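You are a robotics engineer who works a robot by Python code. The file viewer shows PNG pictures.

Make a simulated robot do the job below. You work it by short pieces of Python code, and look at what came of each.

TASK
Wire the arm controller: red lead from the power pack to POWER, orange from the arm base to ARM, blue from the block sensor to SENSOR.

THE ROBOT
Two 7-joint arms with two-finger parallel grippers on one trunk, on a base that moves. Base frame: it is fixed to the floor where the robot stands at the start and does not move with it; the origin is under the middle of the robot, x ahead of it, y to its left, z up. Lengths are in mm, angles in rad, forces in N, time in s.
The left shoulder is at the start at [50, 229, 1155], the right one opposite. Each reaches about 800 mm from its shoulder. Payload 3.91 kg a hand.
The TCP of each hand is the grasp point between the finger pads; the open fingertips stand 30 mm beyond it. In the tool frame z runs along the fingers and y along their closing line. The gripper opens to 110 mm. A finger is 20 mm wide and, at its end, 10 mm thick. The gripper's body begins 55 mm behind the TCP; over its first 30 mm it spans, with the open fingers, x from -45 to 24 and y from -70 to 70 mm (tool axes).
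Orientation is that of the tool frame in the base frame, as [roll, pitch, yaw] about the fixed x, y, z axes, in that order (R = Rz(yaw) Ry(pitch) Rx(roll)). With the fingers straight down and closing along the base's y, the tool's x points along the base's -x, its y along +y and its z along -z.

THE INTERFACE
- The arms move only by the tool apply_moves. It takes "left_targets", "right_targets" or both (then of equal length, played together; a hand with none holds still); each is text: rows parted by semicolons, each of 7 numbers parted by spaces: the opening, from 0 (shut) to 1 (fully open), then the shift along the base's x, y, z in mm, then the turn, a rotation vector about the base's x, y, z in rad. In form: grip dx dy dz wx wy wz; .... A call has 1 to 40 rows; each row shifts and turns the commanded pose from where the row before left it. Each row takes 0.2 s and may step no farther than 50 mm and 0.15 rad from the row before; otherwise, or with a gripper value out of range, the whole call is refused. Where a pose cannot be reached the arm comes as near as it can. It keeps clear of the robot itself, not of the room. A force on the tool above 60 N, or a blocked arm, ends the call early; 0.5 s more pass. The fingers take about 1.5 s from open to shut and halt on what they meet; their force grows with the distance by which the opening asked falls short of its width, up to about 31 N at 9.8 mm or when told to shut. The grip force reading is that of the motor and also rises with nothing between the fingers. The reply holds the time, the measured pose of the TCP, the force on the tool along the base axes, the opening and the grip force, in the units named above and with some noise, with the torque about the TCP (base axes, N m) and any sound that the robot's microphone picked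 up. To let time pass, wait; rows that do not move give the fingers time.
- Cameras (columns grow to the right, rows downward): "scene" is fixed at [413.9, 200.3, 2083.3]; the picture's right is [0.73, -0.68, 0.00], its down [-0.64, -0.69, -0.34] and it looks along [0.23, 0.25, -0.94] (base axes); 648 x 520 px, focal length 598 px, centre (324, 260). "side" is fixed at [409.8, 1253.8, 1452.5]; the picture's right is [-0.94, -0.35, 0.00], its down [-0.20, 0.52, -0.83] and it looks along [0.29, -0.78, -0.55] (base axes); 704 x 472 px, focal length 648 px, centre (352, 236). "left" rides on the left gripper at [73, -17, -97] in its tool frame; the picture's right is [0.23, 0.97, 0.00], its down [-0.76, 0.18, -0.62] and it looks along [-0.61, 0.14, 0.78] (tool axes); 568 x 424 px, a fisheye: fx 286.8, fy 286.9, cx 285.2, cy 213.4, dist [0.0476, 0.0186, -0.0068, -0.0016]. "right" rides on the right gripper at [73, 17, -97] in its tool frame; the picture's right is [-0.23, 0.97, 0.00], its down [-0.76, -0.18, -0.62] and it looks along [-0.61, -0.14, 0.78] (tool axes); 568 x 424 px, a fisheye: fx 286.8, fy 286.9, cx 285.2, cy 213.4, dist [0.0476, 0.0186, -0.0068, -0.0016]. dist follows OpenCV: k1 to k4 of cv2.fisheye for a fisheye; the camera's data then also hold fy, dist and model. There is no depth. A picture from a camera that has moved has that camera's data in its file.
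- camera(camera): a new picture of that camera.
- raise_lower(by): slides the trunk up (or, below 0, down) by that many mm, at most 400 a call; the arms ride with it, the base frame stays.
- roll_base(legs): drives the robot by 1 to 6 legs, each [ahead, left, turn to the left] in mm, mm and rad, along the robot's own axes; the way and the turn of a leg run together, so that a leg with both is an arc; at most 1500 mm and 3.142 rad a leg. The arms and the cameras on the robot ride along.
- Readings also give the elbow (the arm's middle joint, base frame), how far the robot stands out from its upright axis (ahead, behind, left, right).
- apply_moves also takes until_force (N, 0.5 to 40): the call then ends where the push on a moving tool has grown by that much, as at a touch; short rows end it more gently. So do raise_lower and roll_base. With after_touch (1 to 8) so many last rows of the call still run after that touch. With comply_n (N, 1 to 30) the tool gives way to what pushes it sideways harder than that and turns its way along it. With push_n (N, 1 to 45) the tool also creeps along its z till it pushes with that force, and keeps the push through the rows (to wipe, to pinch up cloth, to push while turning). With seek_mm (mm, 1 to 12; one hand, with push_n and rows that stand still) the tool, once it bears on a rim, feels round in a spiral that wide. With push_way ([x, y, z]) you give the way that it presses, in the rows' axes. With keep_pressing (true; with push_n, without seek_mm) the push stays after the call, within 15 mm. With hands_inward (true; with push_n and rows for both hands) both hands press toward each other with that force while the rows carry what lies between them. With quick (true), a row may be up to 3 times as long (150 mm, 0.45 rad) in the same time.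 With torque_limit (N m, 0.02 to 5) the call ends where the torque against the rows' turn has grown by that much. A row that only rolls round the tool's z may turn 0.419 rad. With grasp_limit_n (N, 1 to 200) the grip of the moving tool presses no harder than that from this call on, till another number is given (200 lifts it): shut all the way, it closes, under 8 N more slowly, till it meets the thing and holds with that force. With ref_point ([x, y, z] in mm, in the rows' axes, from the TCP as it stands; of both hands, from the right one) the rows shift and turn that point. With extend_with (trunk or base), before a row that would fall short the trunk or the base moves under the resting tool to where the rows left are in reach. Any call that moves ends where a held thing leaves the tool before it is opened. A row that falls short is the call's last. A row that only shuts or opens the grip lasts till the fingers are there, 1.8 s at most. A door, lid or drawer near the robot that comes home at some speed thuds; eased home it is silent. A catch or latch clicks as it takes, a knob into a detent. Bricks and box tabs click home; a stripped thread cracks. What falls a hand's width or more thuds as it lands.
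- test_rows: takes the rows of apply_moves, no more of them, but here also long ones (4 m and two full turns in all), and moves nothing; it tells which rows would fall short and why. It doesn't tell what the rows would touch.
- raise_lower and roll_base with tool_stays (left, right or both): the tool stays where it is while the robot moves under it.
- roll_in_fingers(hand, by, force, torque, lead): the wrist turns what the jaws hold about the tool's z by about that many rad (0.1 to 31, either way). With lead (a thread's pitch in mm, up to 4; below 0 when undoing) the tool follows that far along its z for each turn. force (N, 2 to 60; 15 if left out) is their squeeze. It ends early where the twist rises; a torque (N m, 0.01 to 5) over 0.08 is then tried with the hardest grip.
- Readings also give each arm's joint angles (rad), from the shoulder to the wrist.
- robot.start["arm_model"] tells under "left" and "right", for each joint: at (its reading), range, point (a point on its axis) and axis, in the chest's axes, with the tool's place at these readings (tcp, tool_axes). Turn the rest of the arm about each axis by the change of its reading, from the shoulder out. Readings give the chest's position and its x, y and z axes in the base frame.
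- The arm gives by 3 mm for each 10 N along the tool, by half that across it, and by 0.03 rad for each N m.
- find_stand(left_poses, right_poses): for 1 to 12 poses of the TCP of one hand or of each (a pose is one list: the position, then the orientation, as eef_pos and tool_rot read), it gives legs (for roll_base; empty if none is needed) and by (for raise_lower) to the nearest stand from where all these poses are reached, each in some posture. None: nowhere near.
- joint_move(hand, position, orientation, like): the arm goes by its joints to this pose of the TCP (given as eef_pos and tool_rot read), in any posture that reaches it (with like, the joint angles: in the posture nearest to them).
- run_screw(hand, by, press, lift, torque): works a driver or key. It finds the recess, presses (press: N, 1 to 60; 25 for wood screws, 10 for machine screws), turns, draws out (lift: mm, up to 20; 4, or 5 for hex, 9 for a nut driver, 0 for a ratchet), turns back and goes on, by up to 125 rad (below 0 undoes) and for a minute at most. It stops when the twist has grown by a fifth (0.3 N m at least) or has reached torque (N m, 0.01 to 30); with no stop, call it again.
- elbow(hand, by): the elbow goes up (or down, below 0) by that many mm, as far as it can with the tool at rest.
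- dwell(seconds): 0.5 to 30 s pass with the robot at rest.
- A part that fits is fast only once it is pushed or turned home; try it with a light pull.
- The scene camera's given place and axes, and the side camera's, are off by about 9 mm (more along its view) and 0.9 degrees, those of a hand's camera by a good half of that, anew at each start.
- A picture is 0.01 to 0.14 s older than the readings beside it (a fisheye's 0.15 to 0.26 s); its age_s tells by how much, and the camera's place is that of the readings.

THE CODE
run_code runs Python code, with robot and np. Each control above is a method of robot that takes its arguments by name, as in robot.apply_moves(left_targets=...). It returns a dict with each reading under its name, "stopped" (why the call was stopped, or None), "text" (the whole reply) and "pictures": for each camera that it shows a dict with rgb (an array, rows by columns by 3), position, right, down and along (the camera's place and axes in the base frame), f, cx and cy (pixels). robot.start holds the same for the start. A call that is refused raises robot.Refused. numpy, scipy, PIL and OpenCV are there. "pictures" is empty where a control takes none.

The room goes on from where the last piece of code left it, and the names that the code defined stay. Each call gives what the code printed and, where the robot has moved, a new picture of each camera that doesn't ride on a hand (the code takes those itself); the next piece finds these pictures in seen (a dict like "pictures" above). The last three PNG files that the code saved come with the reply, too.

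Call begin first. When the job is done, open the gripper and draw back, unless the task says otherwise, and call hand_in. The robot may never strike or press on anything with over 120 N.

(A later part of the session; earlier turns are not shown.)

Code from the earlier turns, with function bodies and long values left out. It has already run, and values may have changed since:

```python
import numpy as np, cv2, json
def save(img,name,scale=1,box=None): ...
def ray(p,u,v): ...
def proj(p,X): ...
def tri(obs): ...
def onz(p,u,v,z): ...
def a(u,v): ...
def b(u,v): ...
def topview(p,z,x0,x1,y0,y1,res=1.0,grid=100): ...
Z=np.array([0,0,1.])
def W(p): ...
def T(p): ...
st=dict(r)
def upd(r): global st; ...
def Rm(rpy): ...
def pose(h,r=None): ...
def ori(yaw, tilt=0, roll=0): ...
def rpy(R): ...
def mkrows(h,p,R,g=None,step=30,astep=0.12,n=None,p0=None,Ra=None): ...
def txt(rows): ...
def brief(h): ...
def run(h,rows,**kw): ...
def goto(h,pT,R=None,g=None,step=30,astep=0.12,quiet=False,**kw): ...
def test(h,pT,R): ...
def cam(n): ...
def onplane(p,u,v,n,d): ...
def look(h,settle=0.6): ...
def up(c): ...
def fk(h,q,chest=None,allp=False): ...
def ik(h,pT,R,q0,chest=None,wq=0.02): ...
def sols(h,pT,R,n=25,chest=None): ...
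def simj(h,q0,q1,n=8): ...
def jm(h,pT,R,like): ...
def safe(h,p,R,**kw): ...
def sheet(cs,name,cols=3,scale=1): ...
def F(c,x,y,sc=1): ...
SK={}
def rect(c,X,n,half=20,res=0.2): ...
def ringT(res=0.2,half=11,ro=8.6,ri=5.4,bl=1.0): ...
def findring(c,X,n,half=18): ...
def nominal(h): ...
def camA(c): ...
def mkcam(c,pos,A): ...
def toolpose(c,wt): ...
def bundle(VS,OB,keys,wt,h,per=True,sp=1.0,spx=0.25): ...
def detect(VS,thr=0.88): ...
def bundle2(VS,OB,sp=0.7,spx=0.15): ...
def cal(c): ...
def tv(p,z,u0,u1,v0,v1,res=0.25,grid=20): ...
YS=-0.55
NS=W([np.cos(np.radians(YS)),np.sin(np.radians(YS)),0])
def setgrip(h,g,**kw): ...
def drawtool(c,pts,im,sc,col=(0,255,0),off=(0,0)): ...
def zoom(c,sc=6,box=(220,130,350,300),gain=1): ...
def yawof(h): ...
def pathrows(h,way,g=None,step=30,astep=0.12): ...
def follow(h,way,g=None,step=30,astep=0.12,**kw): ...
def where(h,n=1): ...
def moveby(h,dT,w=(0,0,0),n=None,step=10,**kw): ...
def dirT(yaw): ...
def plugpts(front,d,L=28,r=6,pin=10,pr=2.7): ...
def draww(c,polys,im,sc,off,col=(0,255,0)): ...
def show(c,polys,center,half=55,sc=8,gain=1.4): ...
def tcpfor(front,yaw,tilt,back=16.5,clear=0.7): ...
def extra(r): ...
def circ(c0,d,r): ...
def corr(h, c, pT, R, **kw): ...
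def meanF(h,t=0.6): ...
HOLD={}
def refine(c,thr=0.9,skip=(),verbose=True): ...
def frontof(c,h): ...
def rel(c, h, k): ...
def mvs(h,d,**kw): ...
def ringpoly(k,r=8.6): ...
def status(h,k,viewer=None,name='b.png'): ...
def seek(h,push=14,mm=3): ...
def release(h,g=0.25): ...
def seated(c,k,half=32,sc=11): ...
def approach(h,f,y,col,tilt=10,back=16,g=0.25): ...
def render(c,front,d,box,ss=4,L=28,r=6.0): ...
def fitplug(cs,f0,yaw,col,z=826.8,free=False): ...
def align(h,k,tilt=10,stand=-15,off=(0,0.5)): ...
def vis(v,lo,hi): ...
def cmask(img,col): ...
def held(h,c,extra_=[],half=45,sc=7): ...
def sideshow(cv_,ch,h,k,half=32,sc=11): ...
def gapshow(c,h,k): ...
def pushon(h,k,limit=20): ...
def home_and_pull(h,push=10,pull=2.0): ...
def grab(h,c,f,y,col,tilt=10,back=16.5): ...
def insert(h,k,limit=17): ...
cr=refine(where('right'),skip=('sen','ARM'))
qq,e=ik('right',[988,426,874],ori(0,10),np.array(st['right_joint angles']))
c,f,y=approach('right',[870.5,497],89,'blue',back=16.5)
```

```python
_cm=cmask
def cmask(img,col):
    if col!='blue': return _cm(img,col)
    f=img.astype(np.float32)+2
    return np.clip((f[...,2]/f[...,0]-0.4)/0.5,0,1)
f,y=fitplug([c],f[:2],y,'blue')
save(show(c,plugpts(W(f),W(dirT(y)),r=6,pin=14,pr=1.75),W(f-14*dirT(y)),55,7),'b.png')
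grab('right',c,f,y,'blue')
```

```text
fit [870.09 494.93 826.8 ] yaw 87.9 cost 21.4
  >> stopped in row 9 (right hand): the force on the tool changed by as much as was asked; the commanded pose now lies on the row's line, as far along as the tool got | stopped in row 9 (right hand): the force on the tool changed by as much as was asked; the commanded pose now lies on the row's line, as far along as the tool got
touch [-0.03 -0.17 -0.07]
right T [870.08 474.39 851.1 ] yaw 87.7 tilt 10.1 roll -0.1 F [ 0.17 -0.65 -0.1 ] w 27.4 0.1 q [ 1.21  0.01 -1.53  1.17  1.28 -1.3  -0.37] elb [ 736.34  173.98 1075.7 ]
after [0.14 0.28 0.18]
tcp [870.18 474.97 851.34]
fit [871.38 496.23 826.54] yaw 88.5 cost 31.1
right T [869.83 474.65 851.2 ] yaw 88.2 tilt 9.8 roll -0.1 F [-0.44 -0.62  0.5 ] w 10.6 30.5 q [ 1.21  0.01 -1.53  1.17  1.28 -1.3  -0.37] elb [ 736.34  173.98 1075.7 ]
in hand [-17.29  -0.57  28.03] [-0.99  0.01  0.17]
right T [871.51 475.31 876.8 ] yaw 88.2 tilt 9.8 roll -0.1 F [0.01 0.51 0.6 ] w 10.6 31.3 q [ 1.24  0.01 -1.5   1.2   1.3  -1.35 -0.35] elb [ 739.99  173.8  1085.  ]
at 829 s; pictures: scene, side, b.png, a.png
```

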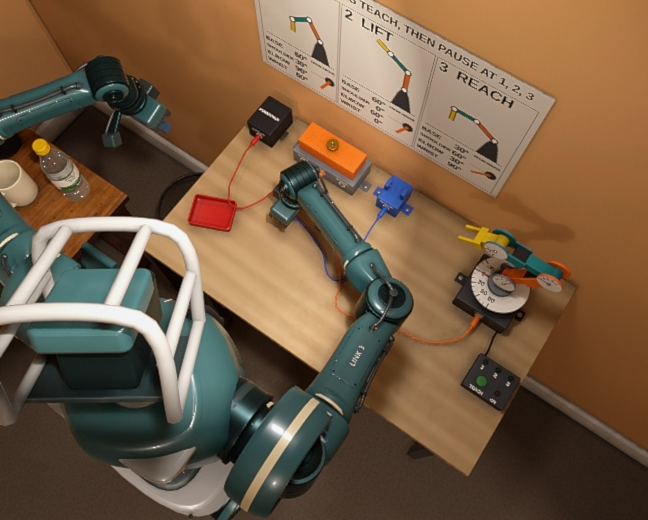

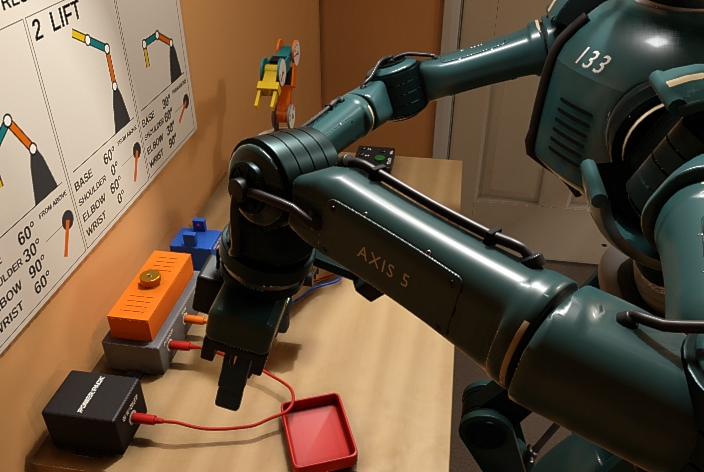

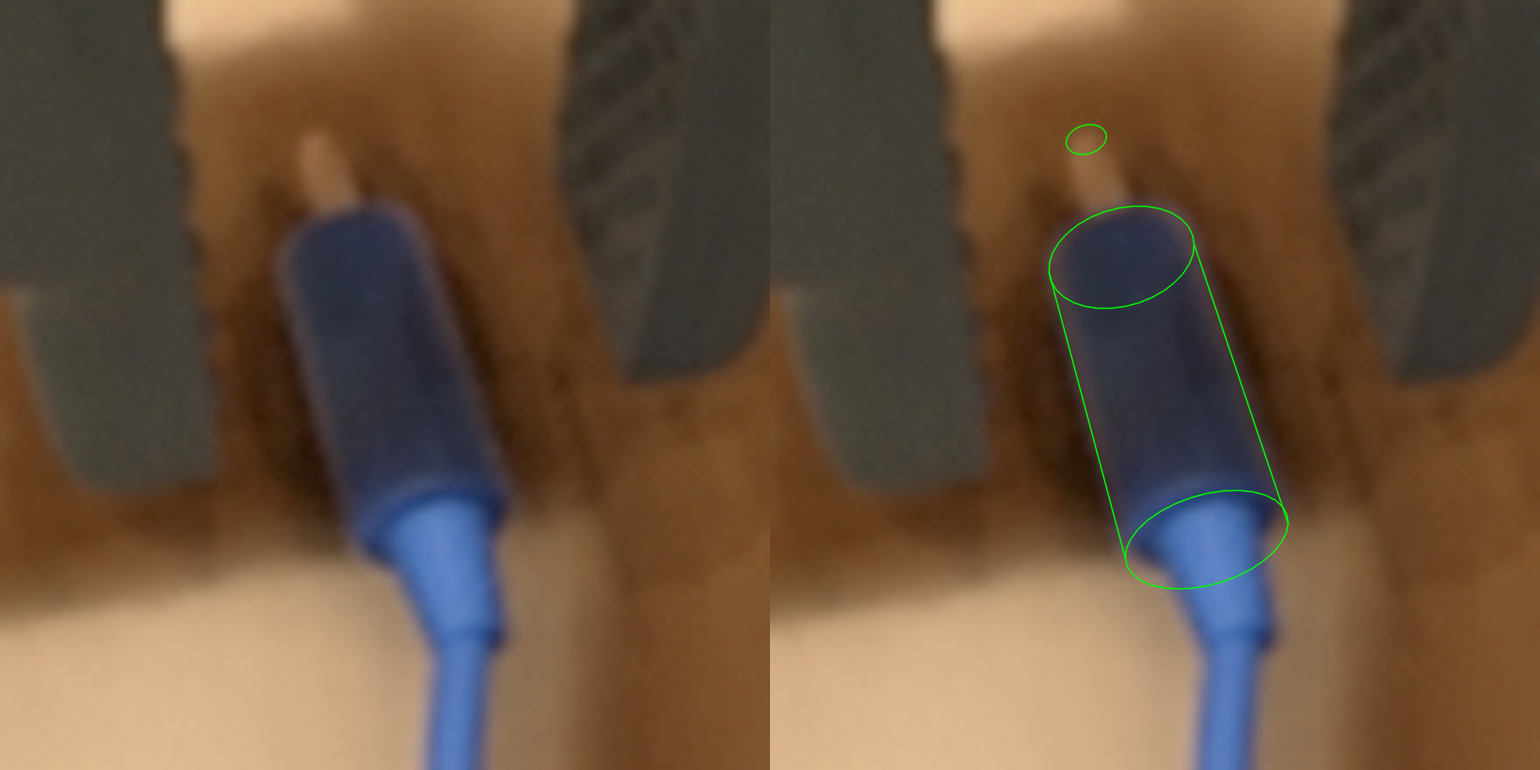

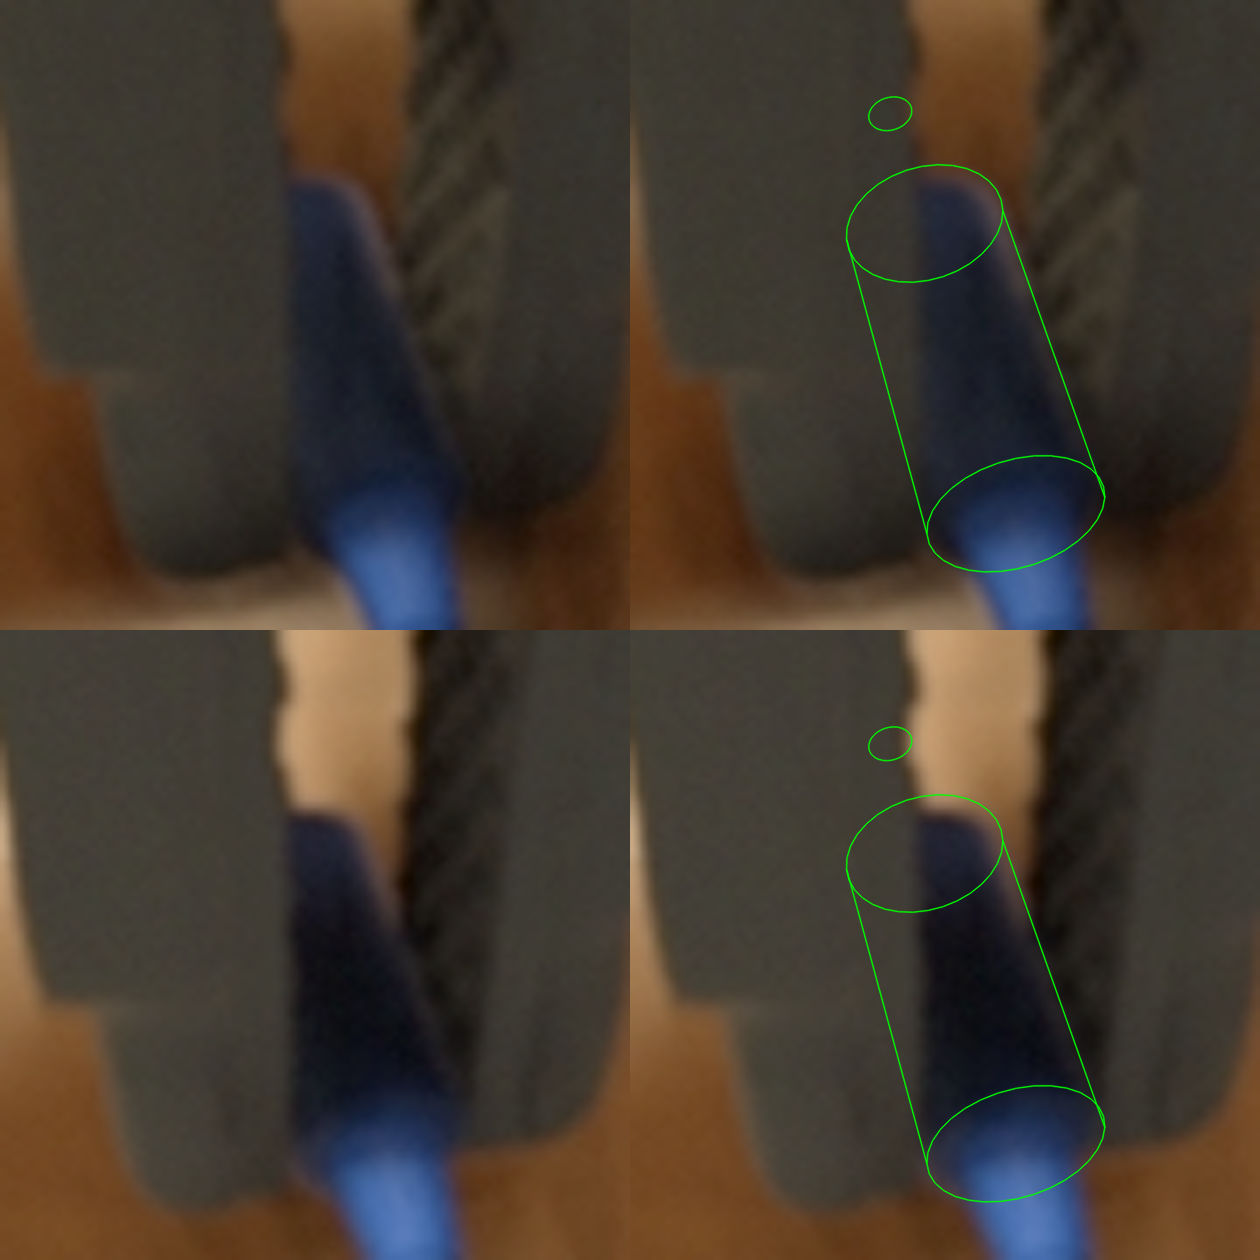

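```python
HOLD['right']['front']-=0.4*HOLD['right']['d']
follow('right',[([885,470,915],ori(70,10)),([920,450,915],ori(25,10))],step=10,astep=0.08,until_force=5)
r=upd(robot.raise_lower(by=-45,tool_stays='right'));extra(r);brief('right');brief('left')
follow('right',[([958,426,905],ori(YS,10))],step=10,astep=0.08,until_force=5)
def align2(h,k,stand=-20,off=(0,0.3)):
    R=ori(YS,10)
    goto(h,T(SK[k]+NS*stand+Z*3-R@HOLD[h]['front']),R,step=6,astep=0.06,until_force=4)
    for it in range(4):
        c=refine(where(h),skip=(k,'ARM','sen') if k=='SENSOR' else (k,));e=rel(c,h,k);print(e)
        d=np.array([stand,*off])-e
        if np.abs(d[1:]).max()<0.5 and abs(d[0])<1.5:break
        if it<3: mvs(h,d,step=4,until_force=4)
    brief(h);save(up(c),'a.png',2);return c
c=align2('right','SENSOR',off=(-0.3,0.3))
save(gapshow(c,'right','SENSOR'),'b.png')
```

```text
right T [918.12 450.62 913.3 ] yaw 24.9 tilt 9.9 roll -0.0 F [ 0.65  0.17 -0.5 ] w 10.6 31.2 q [ 1.28  0.01 -1.42  1.17  1.14 -1.46  0.71] elb [ 743.29  172.98 1101.4 ]
right T [918.1 449.6 915. ] yaw 24.8 tilt 10.0 roll 0.0 F [-0.87  0.7   0.  ] w 10.6 31.4 q [ 1.37  0.02 -1.4   1.2   1.21 -1.52  0.72] elb [ 748.12  167.93 1083.4 ]
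left T [ 817.57  760.33 1014.2 ] yaw 0.4 tilt 15.2 roll 0.1 F [ 0.02  0.1  -0.6 ] w 28.0 0.0 q [ 2.02  1.4  -1.87  2.02  1.55 -1.45  0.62] elb [ 511.73  913.78 1168.4 ]
right T [959.12 426.94 904.  ] yaw -0.3 tilt 10.0 roll 0.3 F [-0.56  0.23  0.4 ] w 10.6 31.8 q [ 1.36 -0.02 -1.37  1.01  1.14 -1.53  1.01] elb [ 747.15  183.19 1083.4 ]
right T [959.83 425.05 876.3 ] yaw -0.8 tilt 10.2 roll -0.1 F [ 0.17 -0.14 -0.7 ] w 10.6 30.5 q [ 1.32 -0.04 -1.39  0.97  1.1  -1.49  1.  ] elb [ 747.09  182.9  1066.4 ]
rings [] shift [0. 0. 0.] [0. 0. 0.] res []
[-21.7   -1.01   3.03]
rings [] shift [0. 0. 0.] [0. 0. 0.] res []
[-19.31   0.05   0.11]
right T [962.32 426.14 872.1 ] yaw -0.8 tilt 10.2 roll -0.1 F [-0.31  0.48 -1.2 ] w 10.6 30.9 q [ 1.31 -0.04 -1.39  0.95  1.1  -1.48  1.  ] elb [ 746.16  189.45 1068.3 ]
at 840 s; pictures: scene, side, a.png, b.png
```

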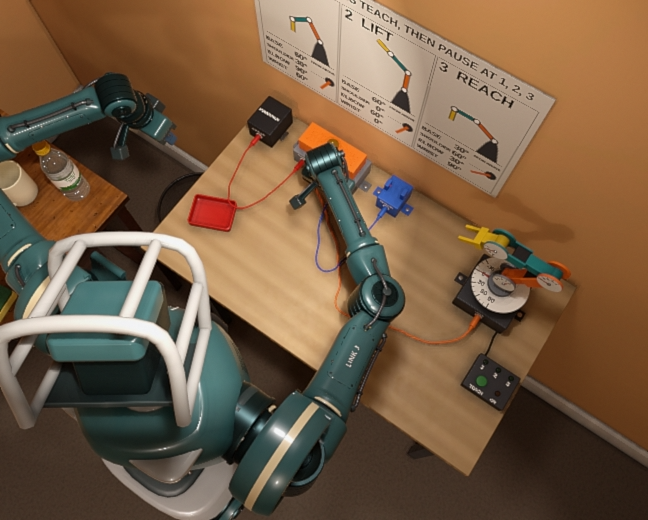

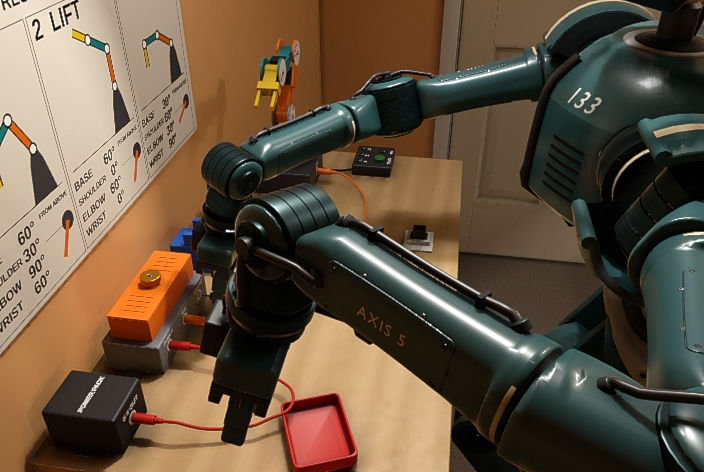

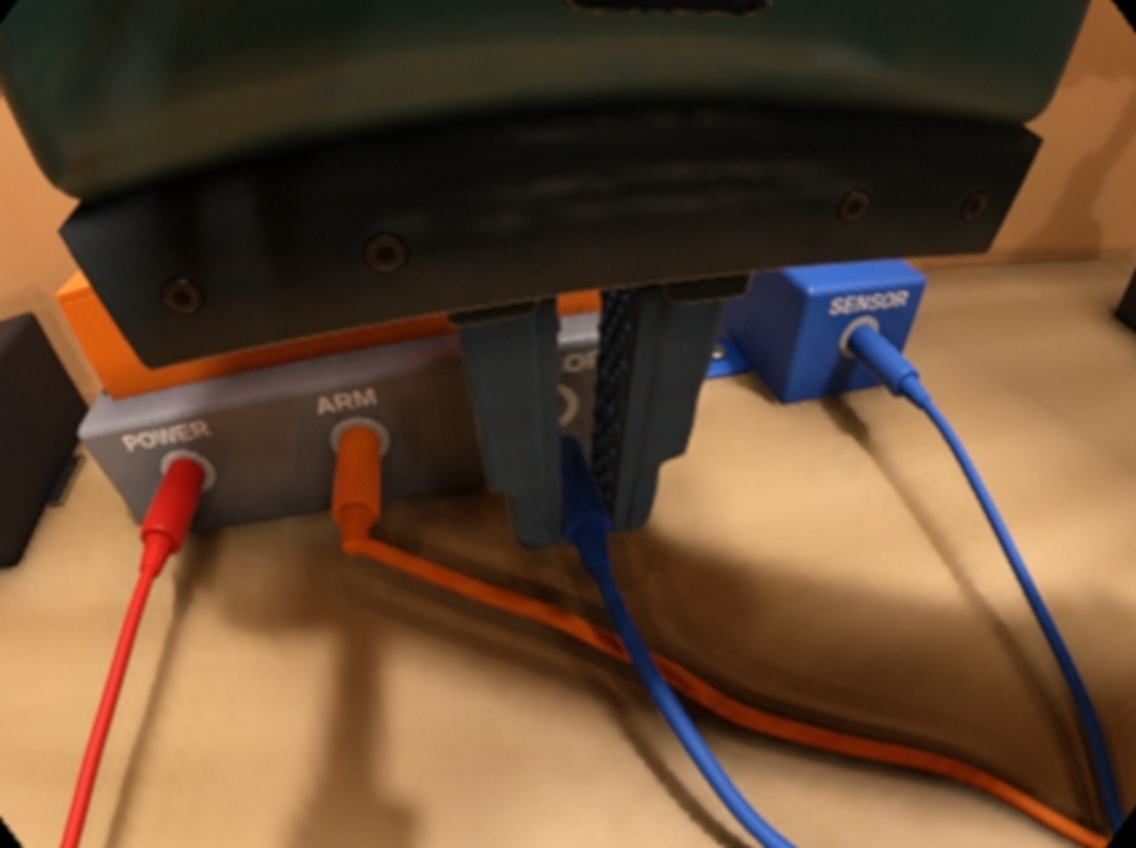

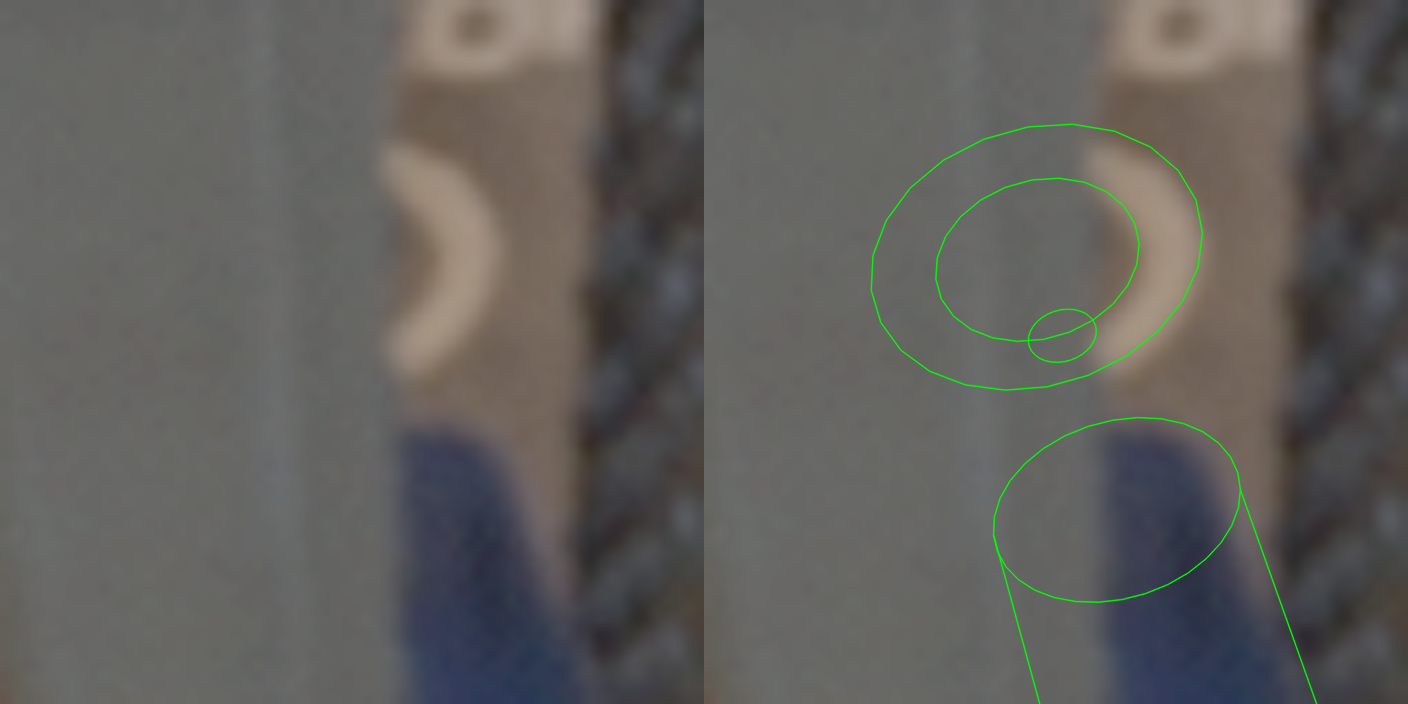

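```python
c=refine(where('right'),skip=('SENSOR',))
print(rel(c,'right','SENSOR'))
print(brief('right'))
save(c['rgb'],'a.png',2)
```

```text
rings [] shift [0. 0. 0.] [0. 0. 0.] res []
[-19.34   0.17   0.16]
right T [962.25 426.26 872.2 ] yaw -0.8 tilt 10.2 roll -0.1 F [-0.53 -0.09 -1.4 ] w 10.6 31.3 q [ 1.31 -0.04 -1.39  0.95  1.1  -1.48  1.  ] elb [ 746.16  189.45 1068.3 ]
None
at 841 s; pictures: scene, side, a.png
```

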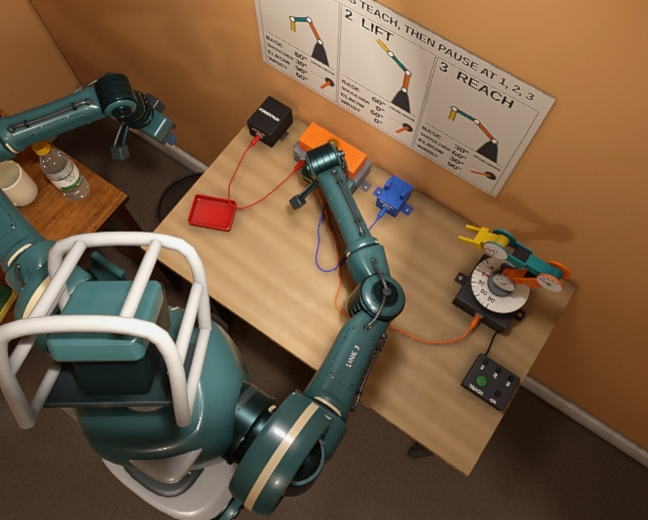

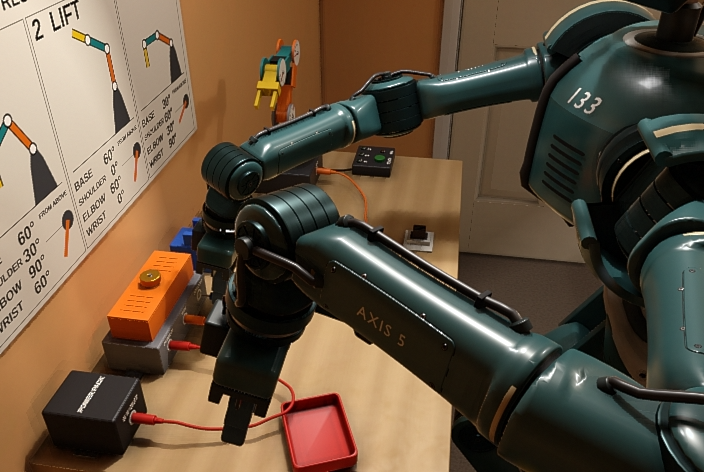

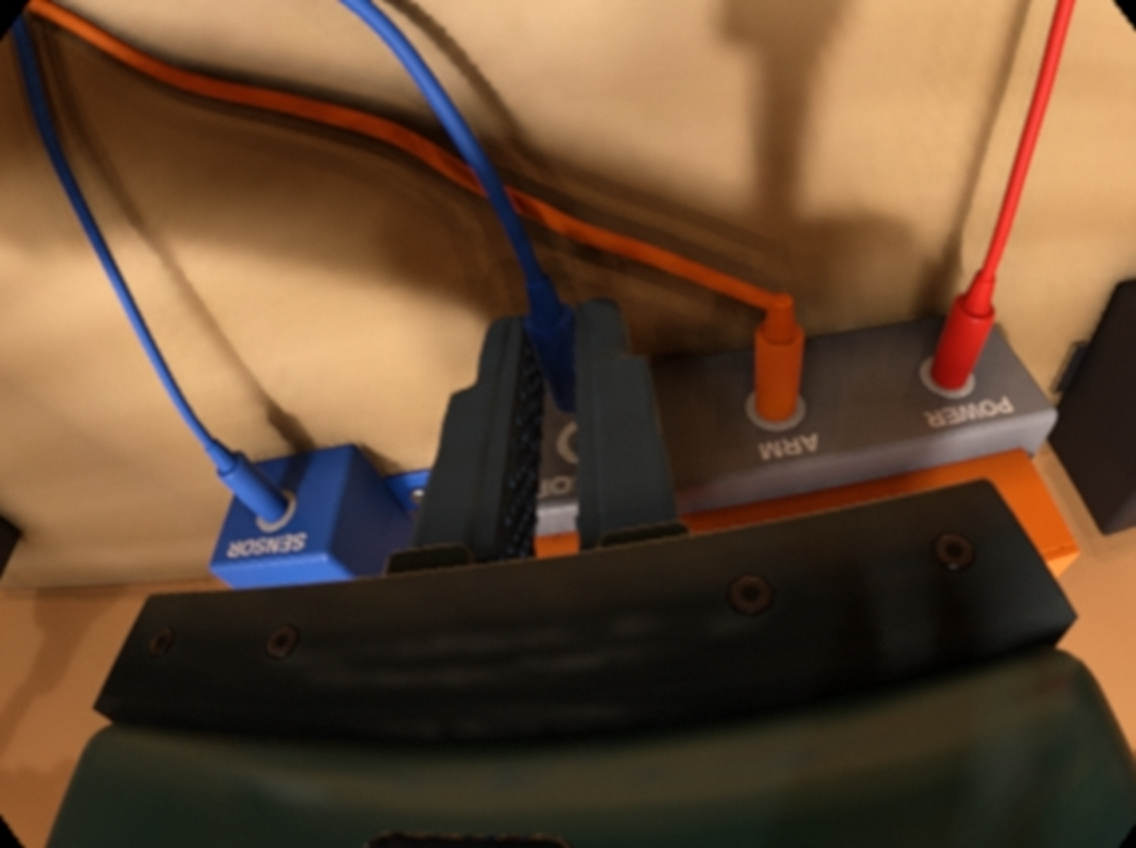

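```python
sn=insert('right','SENSOR')
```

```text
start [-19.32   0.16   0.22]
depth -9.6 [-2.81  0.05 -0.19] w 10.6
depth -7.9 [-2.1   0.44 -0.73] w 10.6
depth -7.1 [-2.8   0.51 -0.32] w 10.6
depth -6.7 [-3.57  0.38 -0.08] w 10.6
depth -6.7 [-5.68  0.4   0.06] w 10.6
depth -6.3 [-6.57  0.12  0.09] w 10.6
depth -5.3 [-8.87  0.19  0.22] w 10.6
depth -4.9 [-10.15   0.28   0.31] w 10.6
depth -3.4 [-12.04  -0.24   0.47] w 10.6
depth -2.3 [-9.06  0.2  -0.09] w 10.6
right T [979.3  426.54 873.5 ] yaw -0.6 tilt 9.7 roll -0.2 F [-8.76  0.17  0.  ] w 10.6 31.0 q [ 1.33 -0.1  -1.38  0.8   1.11 -1.45  0.9 ] elb [ 743.05  208.04 1069.  ]
end [-2.88 -0.07  0.07] snap True
at 857 s; pictures: scene, side, a.png
```

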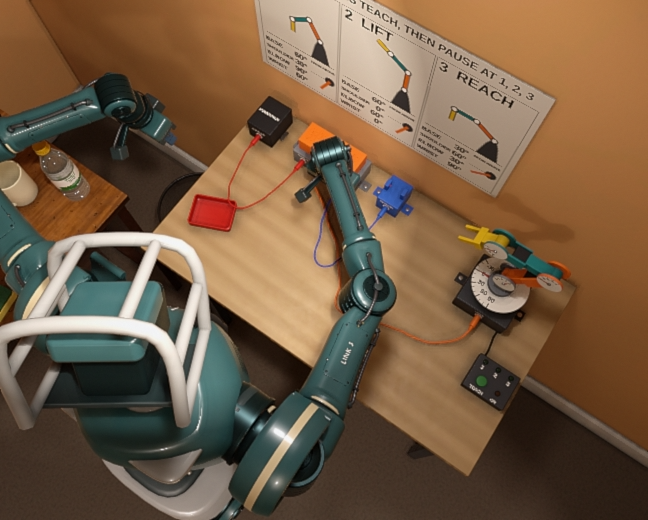

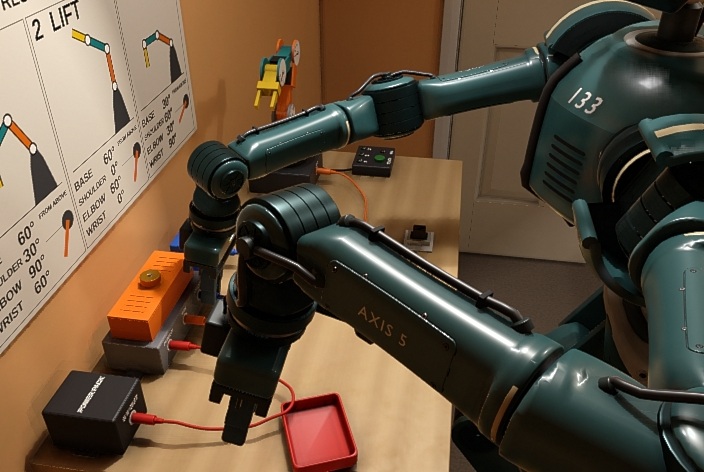

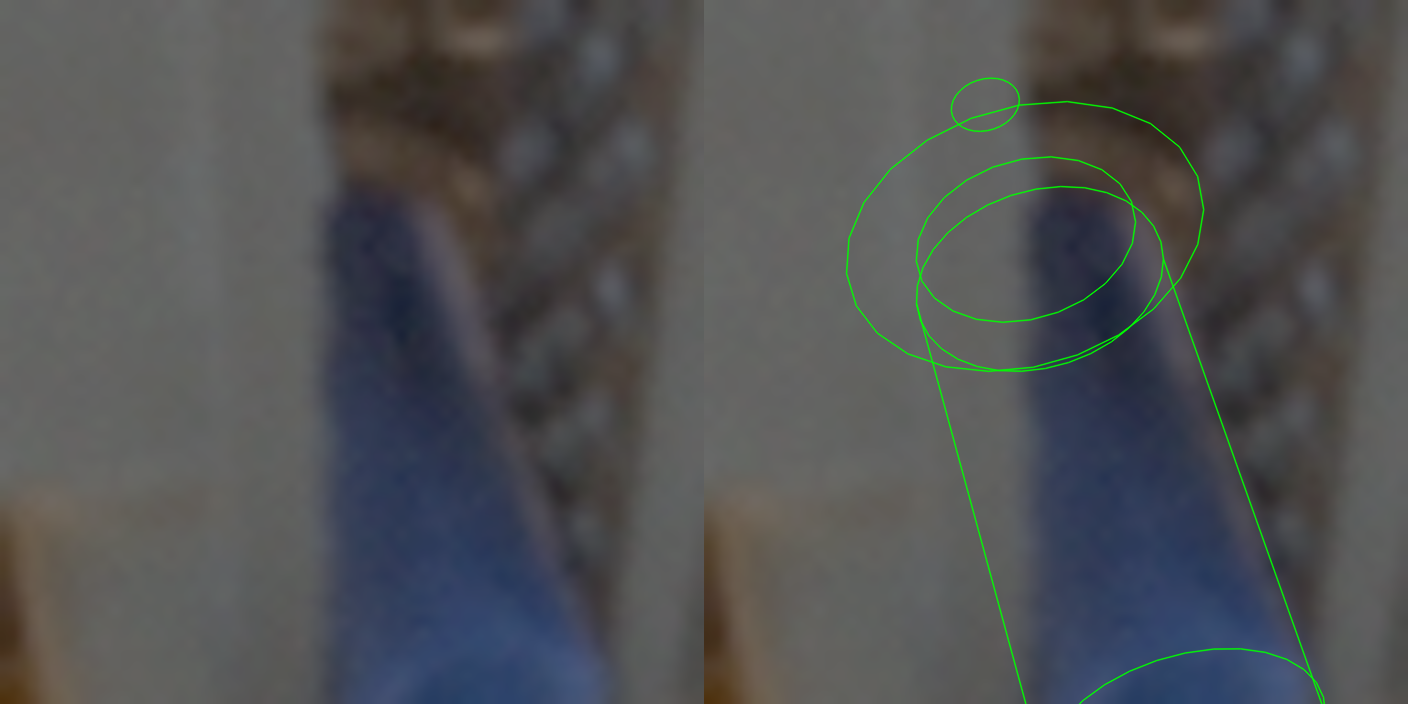

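```python
home_and_pull('right',push=14)
brief('right')
```

```text
push [-15.83  -2.5    1.3 ] [ 3.17 -0.49  0.4 ]
pull [ 5.05  2.81 -0.94] [ 1.43 -1.44 -0.7 ]
rest [-1.93  2.12 -0.17] [ 1.64 -1.38 -0.5 ]
right T [980.94 425.15 873.  ] yaw -0.4 tilt 10.2 roll -0.1 F [-2.86  2.36 -0.9 ] w 10.6 30.7 q [ 1.32 -0.1  -1.37  0.81  1.1  -1.45  0.91] elb [ 744.04  203.21 1069.9 ]
at 875 s; pictures: scene, side
```

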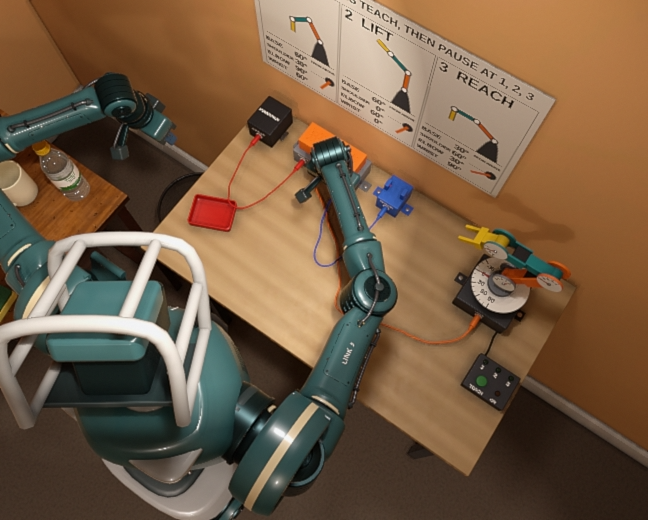

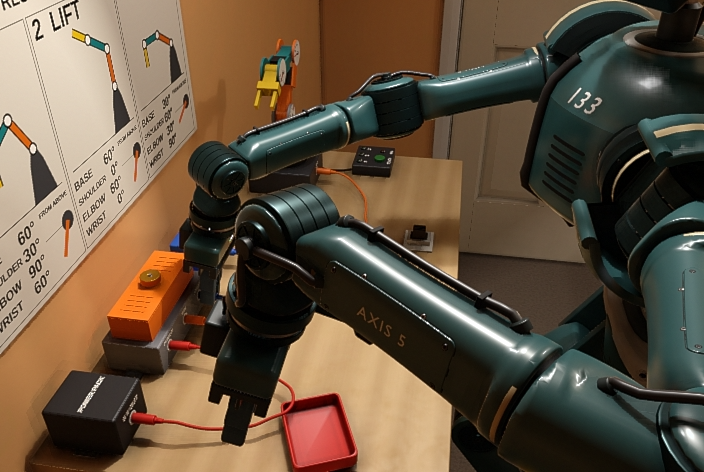

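```python
release('right')
c=refine(where('right'),skip=tuple(SK))
save(seated(c,'SENSOR'),'a.png')
save(c['rgb'],'b.png',2)
```

```text
[-0.6   1.15 -0.72]
right T [951.09 426.24 927.9 ] yaw -0.6 tilt 10.2 roll -0.0 F [ 0.17 -0.14  0.2 ] w 27.8 0.1 q [ 1.38 -0.01 -1.35  1.08  1.14 -1.59  1.05] elb [ 749.22  175.78 1087.5 ]
rings [] shift [0. 0. 0.] [0. 0. 0.] res []
at 881 s; pictures: scene, side, a.png, b.png
```

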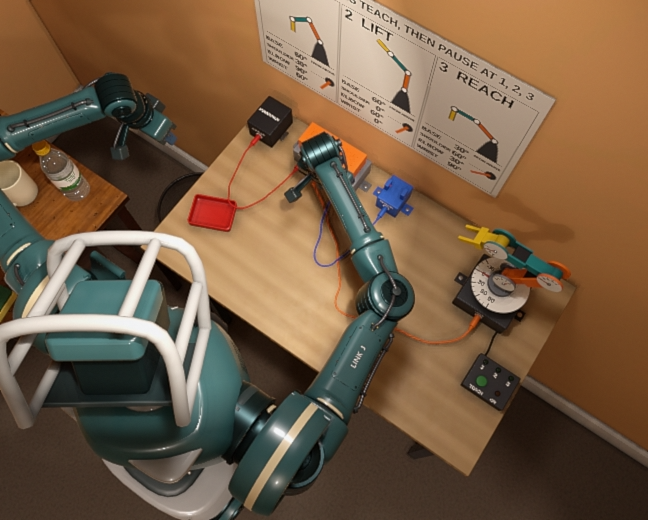

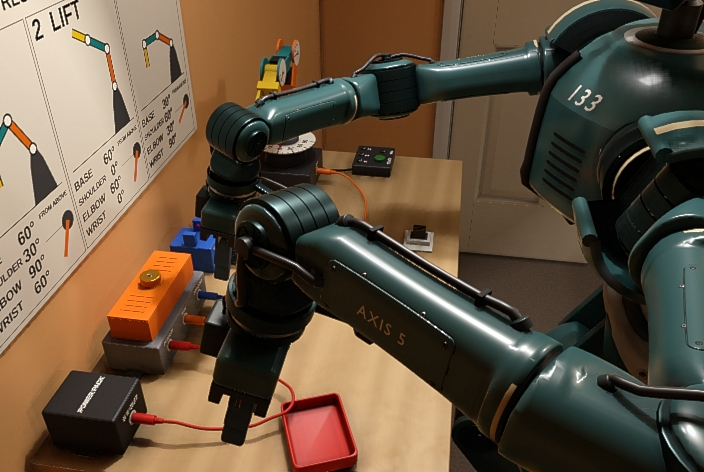

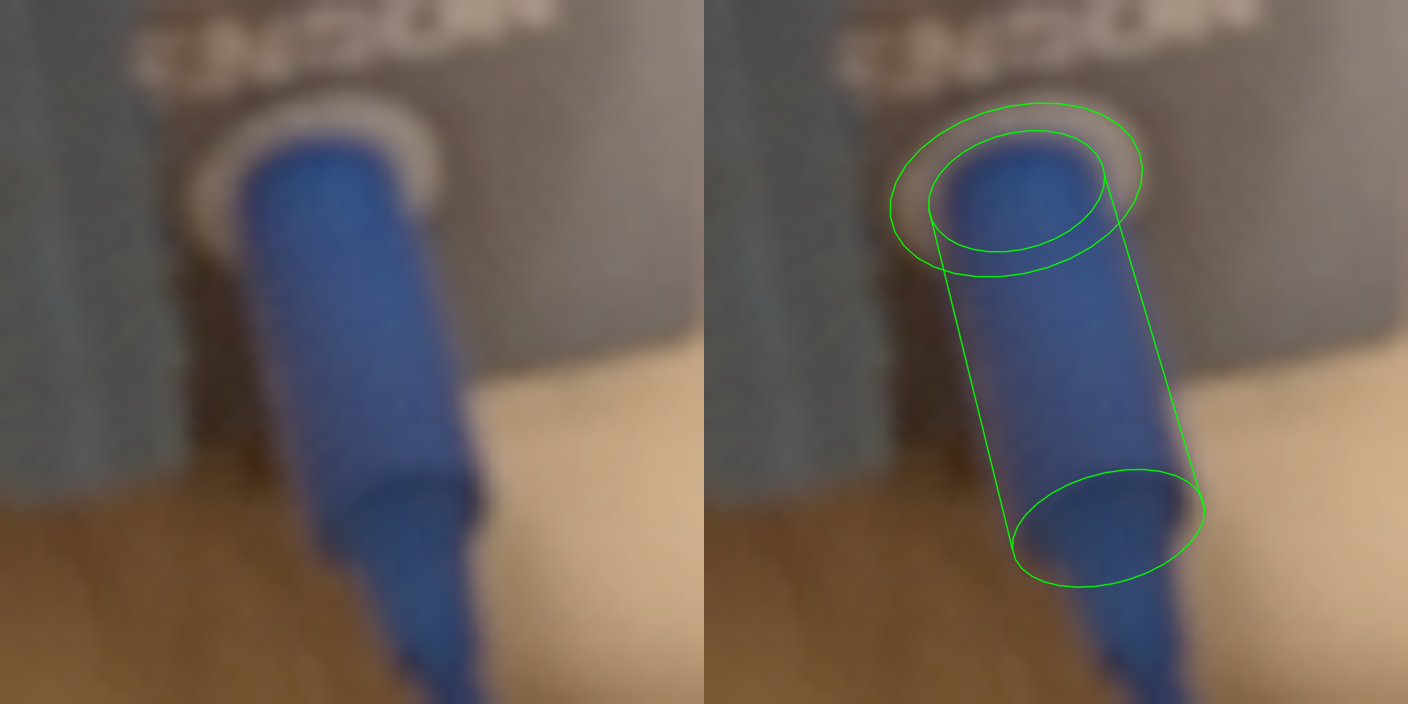

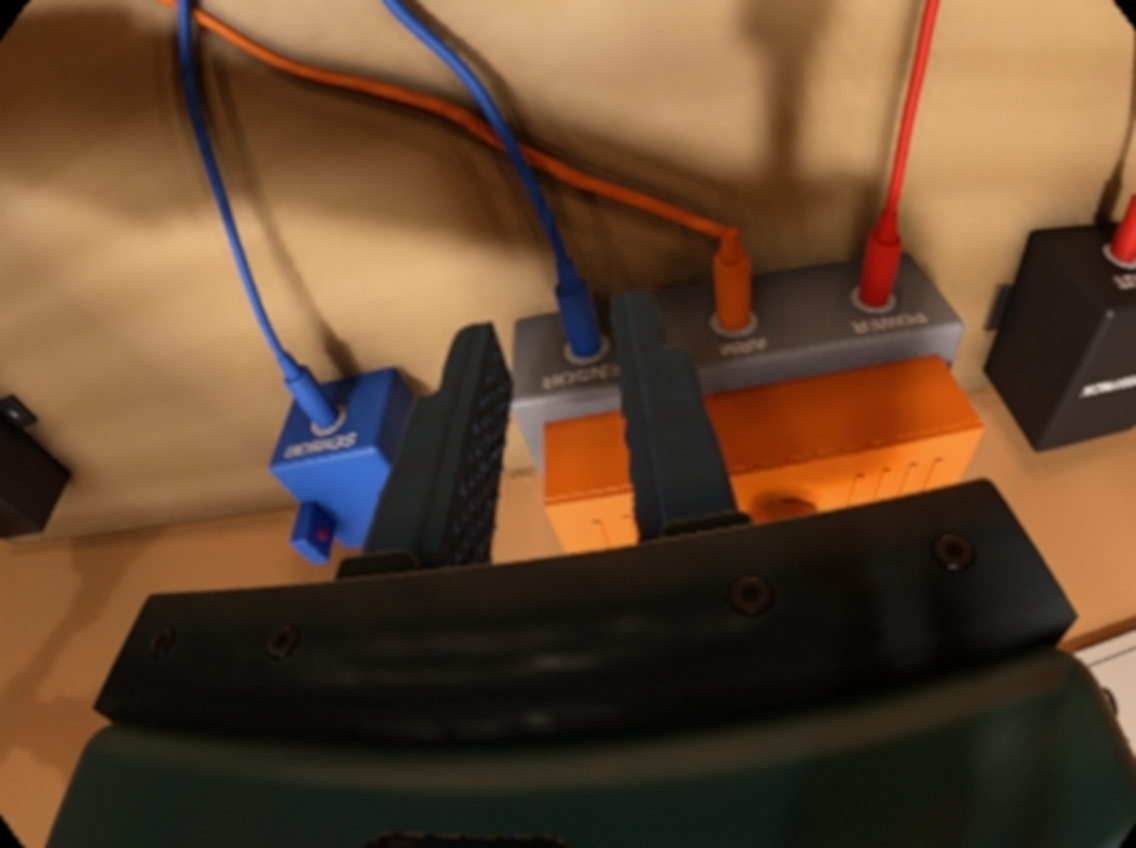

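```python
follow('right',[([915,410,945],ori(20,15)),([900,400,935],ori(50,25))],g=0.9)
brief('right')
c=refine(where('right'),skip=tuple(SK))
save(c['rgb'],'a.png',2)
ims=[seated(c,k,half=32,sc=6) for k in ('POWER','ARM','SENSOR','pp')]
ims=[np.array(i) for i in ims]
print([i.shape for i in ims])
save(np.vstack([np.hstack(ims[:2]),np.hstack(ims[2:])]),'b.png')
```

```text
right T [899.88 400.25 935.2 ] yaw 50.0 tilt 25.0 roll -0.1 F [ 0.32  0.54 -0.4 ] w 99.4 0.1 q [ 1.31  0.37 -1.35  1.65  1.18 -1.31  0.38] elb [ 735.99   62.5  1069.4 ]
right T [899.88 400.25 935.2 ] yaw 50.0 tilt 25.0 roll -0.1 F [ 0.32  0.54 -0.4 ] w 99.4 0.1 q [ 1.31  0.37 -1.35  1.65  1.18 -1.31  0.38] elb [ 735.99   62.5  1069.4 ]
rings [] shift [0. 0. 0.] [0. 0. 0.] res []
[(384, 768, 3), (384, 768, 3), (384, 768, 3), (384, 768, 3)]
at 884 s; pictures: scene, side, a.png, b.png
```

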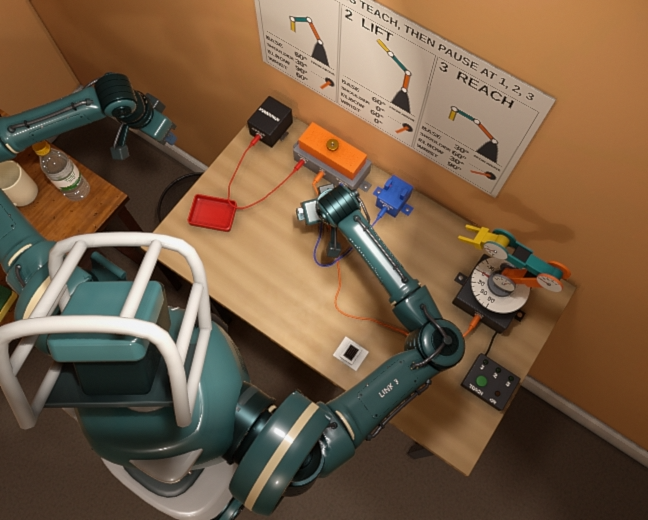

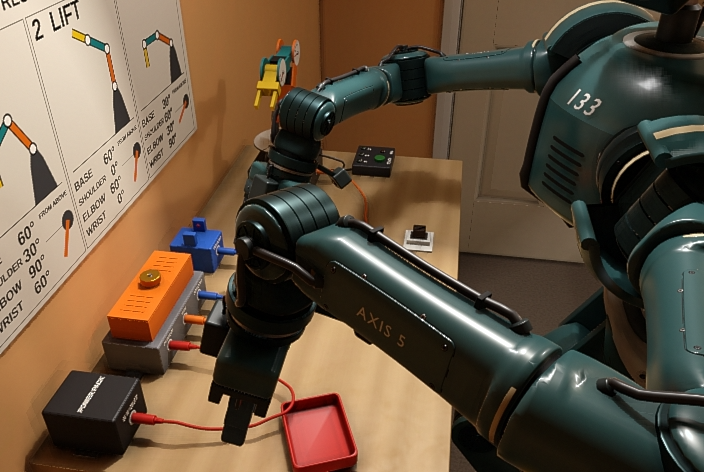

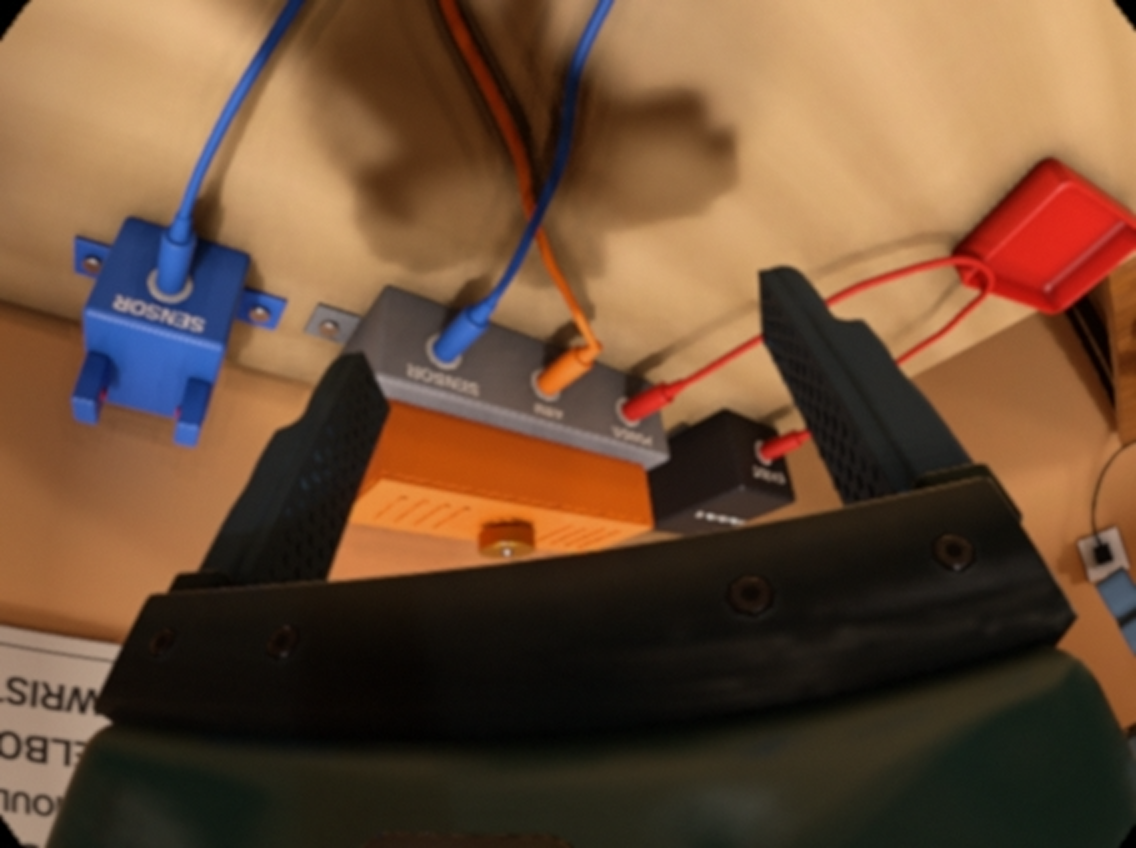

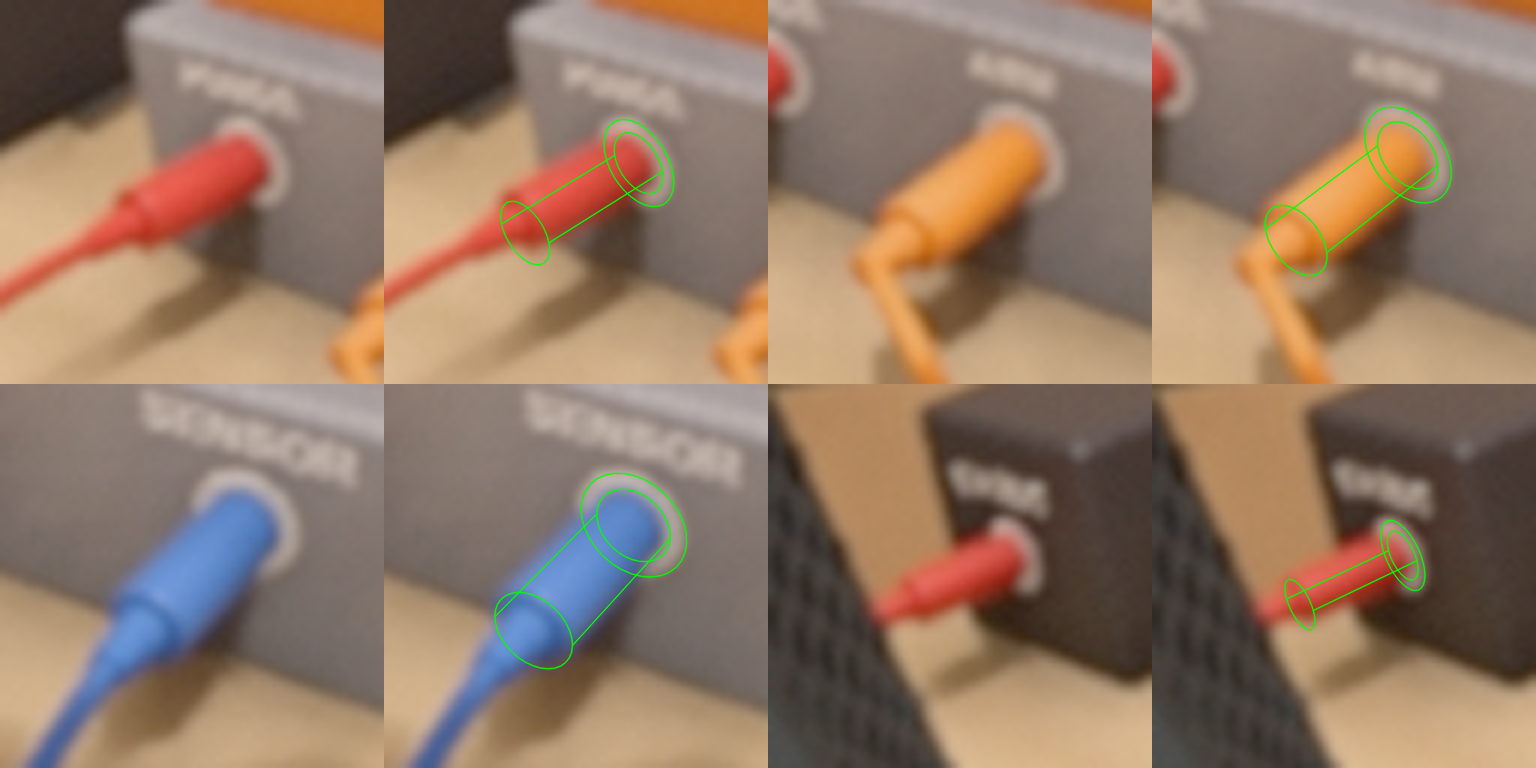

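```python
follow('right',[([890,410,945],ori(10,20)),([900,400,935],ori(-35,25))],g=0.9)
c=refine(where('right'),skip=tuple(SK))
save(c['rgb'],'a.png',2)
ims=[np.array(seated(c,k,half=32,sc=6)) for k in ('sen','SENSOR','ARM','bus')]
save(np.vstack([np.hstack(ims[:2]),np.hstack(ims[2:])]),'b.png')
```

```text
right T [899.21 399.06 935.3 ] yaw -35.0 tilt 25.2 roll 0.2 F [-0.31 -0.96 -0.6 ] w 99.4 0.1 q [ 1.36  0.06 -1.41  1.44  0.92 -1.84  1.89] elb [ 748.6  157.9 1078.6]
rings [] shift [0. 0. 0.] [0. 0. 0.] res []
at 887 s; pictures: scene, side, a.png, b.png
```

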